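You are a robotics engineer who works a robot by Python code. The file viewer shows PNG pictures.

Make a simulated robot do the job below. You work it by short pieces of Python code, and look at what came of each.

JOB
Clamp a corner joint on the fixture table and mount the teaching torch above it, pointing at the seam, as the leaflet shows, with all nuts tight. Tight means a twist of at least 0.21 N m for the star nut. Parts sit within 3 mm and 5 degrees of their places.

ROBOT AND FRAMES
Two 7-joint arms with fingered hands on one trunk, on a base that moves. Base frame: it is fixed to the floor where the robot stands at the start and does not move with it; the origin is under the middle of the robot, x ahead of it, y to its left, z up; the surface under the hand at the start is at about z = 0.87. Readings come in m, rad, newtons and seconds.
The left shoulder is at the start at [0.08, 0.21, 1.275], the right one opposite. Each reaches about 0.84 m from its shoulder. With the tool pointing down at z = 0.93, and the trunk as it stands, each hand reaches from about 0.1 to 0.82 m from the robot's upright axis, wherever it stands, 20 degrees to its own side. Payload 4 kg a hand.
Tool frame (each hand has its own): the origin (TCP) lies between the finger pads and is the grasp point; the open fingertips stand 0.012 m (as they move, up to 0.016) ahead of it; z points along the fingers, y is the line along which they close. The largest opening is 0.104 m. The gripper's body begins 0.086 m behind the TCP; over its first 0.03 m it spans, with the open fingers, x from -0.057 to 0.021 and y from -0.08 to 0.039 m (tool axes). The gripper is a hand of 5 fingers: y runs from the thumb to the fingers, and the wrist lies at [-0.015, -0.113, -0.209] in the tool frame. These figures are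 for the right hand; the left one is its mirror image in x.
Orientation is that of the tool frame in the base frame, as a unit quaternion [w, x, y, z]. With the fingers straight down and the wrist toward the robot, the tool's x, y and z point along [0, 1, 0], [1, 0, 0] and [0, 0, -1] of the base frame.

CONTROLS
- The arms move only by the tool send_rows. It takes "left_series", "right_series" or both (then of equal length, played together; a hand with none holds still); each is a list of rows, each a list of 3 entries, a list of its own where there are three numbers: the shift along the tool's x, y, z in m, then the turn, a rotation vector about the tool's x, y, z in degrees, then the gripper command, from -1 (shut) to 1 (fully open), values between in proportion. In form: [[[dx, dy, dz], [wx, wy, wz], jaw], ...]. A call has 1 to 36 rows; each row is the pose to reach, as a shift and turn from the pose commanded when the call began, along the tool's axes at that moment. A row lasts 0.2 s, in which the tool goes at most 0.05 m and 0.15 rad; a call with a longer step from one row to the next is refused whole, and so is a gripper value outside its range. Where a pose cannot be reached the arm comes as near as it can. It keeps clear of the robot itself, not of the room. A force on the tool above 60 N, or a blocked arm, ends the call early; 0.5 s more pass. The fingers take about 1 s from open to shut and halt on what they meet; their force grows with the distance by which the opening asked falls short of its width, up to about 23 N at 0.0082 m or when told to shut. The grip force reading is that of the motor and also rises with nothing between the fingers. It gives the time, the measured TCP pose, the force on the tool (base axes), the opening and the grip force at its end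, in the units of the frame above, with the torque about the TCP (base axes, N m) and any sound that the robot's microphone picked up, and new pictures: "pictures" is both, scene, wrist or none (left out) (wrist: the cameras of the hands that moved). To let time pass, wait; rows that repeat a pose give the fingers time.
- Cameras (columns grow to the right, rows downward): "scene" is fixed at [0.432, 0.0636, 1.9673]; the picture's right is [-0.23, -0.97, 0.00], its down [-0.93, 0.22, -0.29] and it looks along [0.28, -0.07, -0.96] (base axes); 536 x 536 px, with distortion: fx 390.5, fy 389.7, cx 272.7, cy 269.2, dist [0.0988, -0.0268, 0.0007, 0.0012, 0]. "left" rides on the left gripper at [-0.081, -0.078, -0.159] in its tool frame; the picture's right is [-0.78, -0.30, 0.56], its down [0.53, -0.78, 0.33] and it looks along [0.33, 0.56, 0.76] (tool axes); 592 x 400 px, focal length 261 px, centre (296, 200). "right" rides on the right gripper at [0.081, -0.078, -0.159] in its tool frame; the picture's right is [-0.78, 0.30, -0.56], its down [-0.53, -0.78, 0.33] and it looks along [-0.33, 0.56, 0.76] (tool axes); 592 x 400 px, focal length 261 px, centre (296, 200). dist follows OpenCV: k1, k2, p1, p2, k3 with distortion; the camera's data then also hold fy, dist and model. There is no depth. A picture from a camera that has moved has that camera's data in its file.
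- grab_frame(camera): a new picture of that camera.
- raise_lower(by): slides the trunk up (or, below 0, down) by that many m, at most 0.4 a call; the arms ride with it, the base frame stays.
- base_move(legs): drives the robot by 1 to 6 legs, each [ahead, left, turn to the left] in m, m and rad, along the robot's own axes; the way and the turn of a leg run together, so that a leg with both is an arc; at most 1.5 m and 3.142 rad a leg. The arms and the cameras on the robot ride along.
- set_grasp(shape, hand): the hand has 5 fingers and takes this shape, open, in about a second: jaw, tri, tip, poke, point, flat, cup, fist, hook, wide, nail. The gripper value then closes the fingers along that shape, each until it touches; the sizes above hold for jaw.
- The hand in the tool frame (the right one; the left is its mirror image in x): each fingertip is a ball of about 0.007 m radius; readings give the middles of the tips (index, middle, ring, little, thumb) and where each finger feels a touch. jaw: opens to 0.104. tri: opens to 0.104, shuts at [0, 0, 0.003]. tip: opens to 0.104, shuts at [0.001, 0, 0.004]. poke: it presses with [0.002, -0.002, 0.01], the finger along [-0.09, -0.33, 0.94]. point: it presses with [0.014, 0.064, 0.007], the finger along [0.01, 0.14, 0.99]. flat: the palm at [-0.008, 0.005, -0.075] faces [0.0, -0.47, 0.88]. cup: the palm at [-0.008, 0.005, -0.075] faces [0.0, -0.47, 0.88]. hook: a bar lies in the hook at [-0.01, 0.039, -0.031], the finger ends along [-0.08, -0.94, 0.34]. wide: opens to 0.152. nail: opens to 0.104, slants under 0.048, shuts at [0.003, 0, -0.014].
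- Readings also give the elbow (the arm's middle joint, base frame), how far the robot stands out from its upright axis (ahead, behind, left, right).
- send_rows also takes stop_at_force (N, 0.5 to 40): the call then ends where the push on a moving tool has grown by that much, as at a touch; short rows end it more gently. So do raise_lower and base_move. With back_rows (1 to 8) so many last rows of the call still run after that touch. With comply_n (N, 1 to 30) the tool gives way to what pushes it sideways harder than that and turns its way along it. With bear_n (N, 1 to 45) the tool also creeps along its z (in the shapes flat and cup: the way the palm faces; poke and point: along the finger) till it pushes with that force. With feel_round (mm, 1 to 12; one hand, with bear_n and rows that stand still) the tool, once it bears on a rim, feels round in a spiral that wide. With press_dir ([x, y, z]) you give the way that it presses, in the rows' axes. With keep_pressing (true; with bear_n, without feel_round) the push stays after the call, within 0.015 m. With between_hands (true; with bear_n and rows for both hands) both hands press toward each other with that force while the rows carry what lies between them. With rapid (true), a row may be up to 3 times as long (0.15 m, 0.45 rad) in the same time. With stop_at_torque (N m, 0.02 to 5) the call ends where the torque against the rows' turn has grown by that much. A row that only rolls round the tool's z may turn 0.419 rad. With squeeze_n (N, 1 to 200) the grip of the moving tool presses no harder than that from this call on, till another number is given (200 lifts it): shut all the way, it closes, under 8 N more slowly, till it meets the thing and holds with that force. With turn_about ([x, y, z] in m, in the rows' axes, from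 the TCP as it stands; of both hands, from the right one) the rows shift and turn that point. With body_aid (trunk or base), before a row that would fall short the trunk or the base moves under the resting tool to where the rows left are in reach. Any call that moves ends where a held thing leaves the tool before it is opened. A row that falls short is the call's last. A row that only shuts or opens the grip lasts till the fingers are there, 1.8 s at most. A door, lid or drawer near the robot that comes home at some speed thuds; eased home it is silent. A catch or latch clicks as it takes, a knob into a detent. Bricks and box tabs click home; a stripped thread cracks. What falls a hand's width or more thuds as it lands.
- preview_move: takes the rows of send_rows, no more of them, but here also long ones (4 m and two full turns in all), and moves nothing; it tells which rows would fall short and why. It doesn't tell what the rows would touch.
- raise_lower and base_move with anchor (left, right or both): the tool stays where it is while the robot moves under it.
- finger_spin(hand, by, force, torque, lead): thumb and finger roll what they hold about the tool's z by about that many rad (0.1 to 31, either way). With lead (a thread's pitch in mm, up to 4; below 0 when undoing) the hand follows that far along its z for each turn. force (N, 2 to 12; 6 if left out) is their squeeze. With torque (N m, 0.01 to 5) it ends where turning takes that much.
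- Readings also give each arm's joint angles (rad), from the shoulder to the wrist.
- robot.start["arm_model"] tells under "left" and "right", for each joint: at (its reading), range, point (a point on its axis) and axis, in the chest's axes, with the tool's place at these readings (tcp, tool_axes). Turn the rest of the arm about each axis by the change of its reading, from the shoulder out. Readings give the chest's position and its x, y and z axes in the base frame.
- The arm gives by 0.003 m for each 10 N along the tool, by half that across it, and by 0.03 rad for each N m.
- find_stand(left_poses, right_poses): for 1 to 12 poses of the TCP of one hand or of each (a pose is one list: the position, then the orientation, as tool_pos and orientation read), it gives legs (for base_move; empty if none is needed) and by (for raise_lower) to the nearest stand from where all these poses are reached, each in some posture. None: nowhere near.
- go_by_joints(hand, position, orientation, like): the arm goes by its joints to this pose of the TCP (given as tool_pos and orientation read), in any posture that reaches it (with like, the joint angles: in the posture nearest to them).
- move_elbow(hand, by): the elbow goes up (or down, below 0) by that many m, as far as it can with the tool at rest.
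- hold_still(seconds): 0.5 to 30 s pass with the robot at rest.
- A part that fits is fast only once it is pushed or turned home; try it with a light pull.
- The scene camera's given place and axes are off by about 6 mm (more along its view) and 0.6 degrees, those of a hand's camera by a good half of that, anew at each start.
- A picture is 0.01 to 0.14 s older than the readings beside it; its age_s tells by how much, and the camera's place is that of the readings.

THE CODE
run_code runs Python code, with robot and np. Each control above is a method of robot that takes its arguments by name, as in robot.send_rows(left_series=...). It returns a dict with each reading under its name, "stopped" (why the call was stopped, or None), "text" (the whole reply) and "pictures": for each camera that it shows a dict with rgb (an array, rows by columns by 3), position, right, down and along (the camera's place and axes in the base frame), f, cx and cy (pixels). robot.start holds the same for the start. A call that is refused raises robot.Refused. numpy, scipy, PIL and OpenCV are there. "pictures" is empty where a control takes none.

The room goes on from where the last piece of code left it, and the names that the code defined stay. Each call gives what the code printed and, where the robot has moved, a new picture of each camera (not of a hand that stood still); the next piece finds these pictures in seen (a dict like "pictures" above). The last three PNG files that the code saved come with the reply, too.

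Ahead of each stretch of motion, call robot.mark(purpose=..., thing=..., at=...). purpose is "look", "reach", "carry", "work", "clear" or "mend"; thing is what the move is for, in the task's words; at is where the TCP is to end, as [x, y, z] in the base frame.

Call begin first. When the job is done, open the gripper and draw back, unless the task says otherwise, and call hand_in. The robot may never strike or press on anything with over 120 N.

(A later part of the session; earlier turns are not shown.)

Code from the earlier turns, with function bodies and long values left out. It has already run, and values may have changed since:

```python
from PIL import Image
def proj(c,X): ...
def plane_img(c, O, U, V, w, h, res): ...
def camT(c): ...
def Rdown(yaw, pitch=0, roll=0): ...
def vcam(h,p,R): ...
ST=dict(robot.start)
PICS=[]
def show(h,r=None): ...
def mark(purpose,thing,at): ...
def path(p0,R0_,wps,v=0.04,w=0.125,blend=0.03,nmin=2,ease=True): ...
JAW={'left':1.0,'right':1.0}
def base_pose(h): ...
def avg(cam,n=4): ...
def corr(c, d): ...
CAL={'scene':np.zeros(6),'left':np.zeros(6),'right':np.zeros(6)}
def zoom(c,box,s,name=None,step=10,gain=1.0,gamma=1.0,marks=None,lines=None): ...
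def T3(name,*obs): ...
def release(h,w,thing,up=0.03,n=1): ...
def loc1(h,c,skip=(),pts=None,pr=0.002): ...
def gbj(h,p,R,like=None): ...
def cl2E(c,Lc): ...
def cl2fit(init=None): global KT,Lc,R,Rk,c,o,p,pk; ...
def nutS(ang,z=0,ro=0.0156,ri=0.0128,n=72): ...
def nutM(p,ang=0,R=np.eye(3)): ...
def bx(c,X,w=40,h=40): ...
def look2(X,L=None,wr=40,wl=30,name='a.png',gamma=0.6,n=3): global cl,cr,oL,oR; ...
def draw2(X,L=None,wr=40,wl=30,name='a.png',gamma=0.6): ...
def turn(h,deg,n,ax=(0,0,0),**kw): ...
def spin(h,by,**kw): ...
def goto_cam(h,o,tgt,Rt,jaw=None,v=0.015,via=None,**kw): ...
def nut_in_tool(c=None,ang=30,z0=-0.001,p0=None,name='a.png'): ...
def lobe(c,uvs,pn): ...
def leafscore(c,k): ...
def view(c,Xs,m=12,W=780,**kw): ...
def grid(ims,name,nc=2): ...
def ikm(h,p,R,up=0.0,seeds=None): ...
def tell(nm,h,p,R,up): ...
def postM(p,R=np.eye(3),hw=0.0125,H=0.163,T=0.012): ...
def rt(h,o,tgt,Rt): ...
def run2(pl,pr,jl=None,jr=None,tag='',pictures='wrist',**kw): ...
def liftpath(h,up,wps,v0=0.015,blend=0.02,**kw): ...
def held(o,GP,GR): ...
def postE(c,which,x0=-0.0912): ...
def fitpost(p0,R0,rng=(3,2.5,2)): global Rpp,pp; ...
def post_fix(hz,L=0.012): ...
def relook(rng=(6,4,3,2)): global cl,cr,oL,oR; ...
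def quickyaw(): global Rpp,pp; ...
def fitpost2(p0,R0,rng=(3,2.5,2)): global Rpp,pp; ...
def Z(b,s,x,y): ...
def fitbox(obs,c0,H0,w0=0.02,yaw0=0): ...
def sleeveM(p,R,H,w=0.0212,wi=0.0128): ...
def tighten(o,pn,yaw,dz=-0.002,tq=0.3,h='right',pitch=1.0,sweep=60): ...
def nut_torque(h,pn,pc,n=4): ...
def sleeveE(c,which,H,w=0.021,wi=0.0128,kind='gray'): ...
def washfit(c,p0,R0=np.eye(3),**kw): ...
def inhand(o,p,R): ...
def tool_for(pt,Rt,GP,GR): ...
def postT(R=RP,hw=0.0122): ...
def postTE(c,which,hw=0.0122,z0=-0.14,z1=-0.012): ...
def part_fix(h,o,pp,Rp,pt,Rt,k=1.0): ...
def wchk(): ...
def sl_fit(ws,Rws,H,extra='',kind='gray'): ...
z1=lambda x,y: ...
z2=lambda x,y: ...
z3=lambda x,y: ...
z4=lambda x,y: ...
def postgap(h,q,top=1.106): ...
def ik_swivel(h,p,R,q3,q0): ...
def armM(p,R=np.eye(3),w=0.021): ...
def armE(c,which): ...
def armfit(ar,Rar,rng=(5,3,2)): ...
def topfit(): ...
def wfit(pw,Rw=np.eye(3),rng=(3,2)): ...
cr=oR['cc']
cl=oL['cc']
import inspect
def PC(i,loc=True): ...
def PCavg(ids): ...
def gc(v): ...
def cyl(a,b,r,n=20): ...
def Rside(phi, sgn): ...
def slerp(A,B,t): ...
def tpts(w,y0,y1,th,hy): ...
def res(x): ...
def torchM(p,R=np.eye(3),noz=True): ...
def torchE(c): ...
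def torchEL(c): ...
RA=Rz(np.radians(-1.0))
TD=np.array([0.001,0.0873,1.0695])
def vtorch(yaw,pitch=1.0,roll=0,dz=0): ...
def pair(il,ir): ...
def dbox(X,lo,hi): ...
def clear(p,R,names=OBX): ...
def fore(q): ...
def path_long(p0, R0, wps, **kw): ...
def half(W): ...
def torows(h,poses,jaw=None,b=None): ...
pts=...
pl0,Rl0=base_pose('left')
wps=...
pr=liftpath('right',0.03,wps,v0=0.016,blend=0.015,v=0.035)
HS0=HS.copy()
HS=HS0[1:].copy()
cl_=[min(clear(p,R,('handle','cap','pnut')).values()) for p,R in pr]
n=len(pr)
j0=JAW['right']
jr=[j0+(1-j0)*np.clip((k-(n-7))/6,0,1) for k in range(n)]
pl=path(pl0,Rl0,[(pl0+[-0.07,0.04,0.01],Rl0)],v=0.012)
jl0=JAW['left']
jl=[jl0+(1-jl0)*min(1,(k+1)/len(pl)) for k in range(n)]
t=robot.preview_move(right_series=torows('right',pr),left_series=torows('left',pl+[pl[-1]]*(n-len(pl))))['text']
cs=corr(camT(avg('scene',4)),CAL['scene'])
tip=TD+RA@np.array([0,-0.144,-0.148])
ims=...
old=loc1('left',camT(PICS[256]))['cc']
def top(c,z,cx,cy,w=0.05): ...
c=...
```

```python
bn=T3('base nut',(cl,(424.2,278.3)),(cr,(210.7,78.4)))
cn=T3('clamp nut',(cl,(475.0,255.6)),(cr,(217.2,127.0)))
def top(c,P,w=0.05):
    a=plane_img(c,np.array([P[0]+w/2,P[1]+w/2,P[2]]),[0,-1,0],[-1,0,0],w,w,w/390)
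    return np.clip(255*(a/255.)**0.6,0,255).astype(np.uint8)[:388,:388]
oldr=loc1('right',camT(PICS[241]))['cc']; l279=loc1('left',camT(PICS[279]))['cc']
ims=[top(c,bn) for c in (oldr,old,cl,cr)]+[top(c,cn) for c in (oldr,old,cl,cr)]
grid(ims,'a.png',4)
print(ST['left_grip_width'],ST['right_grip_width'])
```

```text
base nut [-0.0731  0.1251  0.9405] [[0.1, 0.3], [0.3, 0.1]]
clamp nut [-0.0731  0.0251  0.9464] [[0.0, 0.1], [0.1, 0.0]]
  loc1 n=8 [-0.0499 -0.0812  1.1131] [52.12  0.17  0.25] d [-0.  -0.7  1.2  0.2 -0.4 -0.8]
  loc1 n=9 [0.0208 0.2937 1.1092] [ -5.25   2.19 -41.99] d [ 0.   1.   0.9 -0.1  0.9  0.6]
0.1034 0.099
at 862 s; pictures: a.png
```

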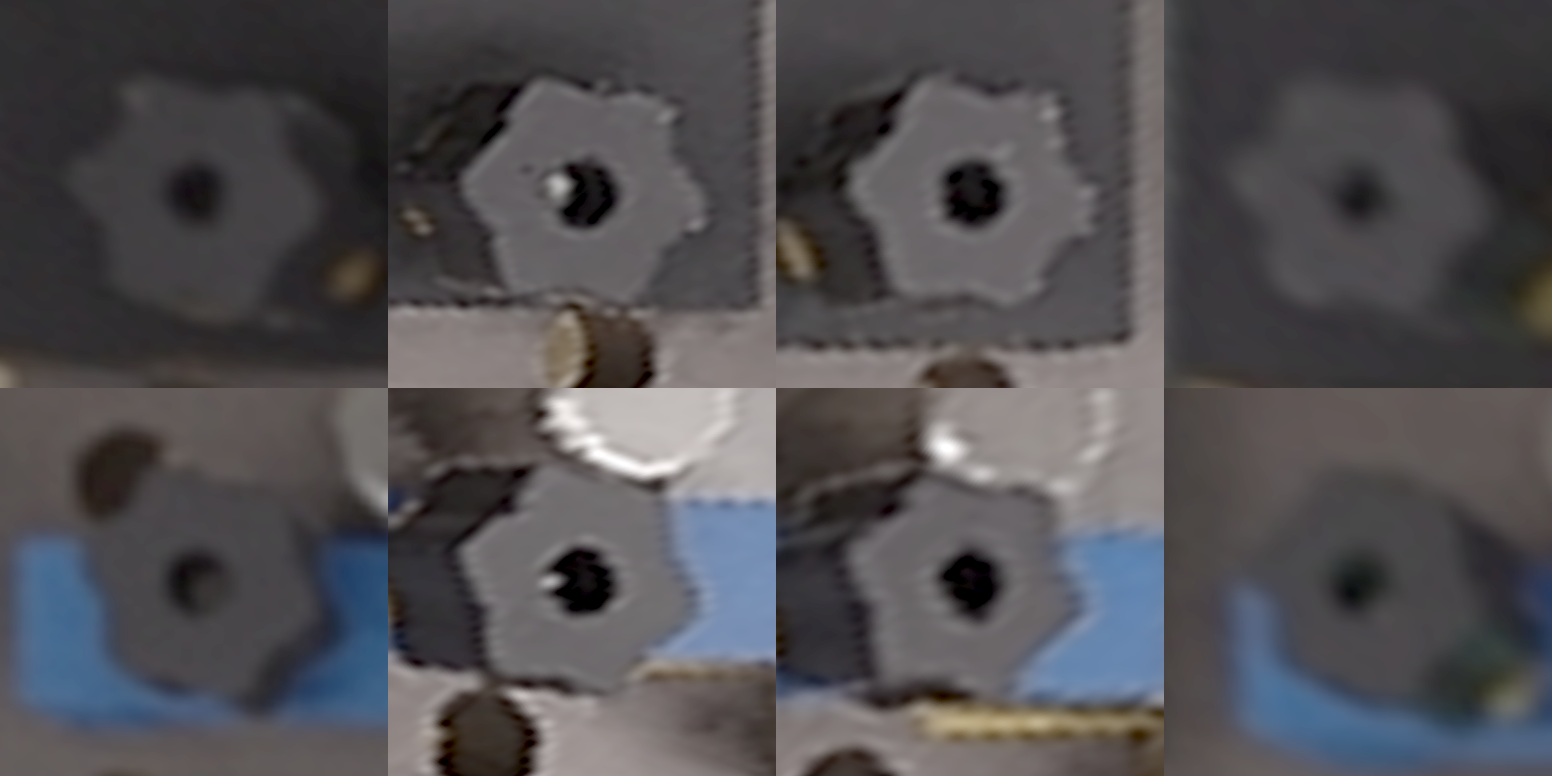

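Request:
hand_in()

```text
Handed in.
```

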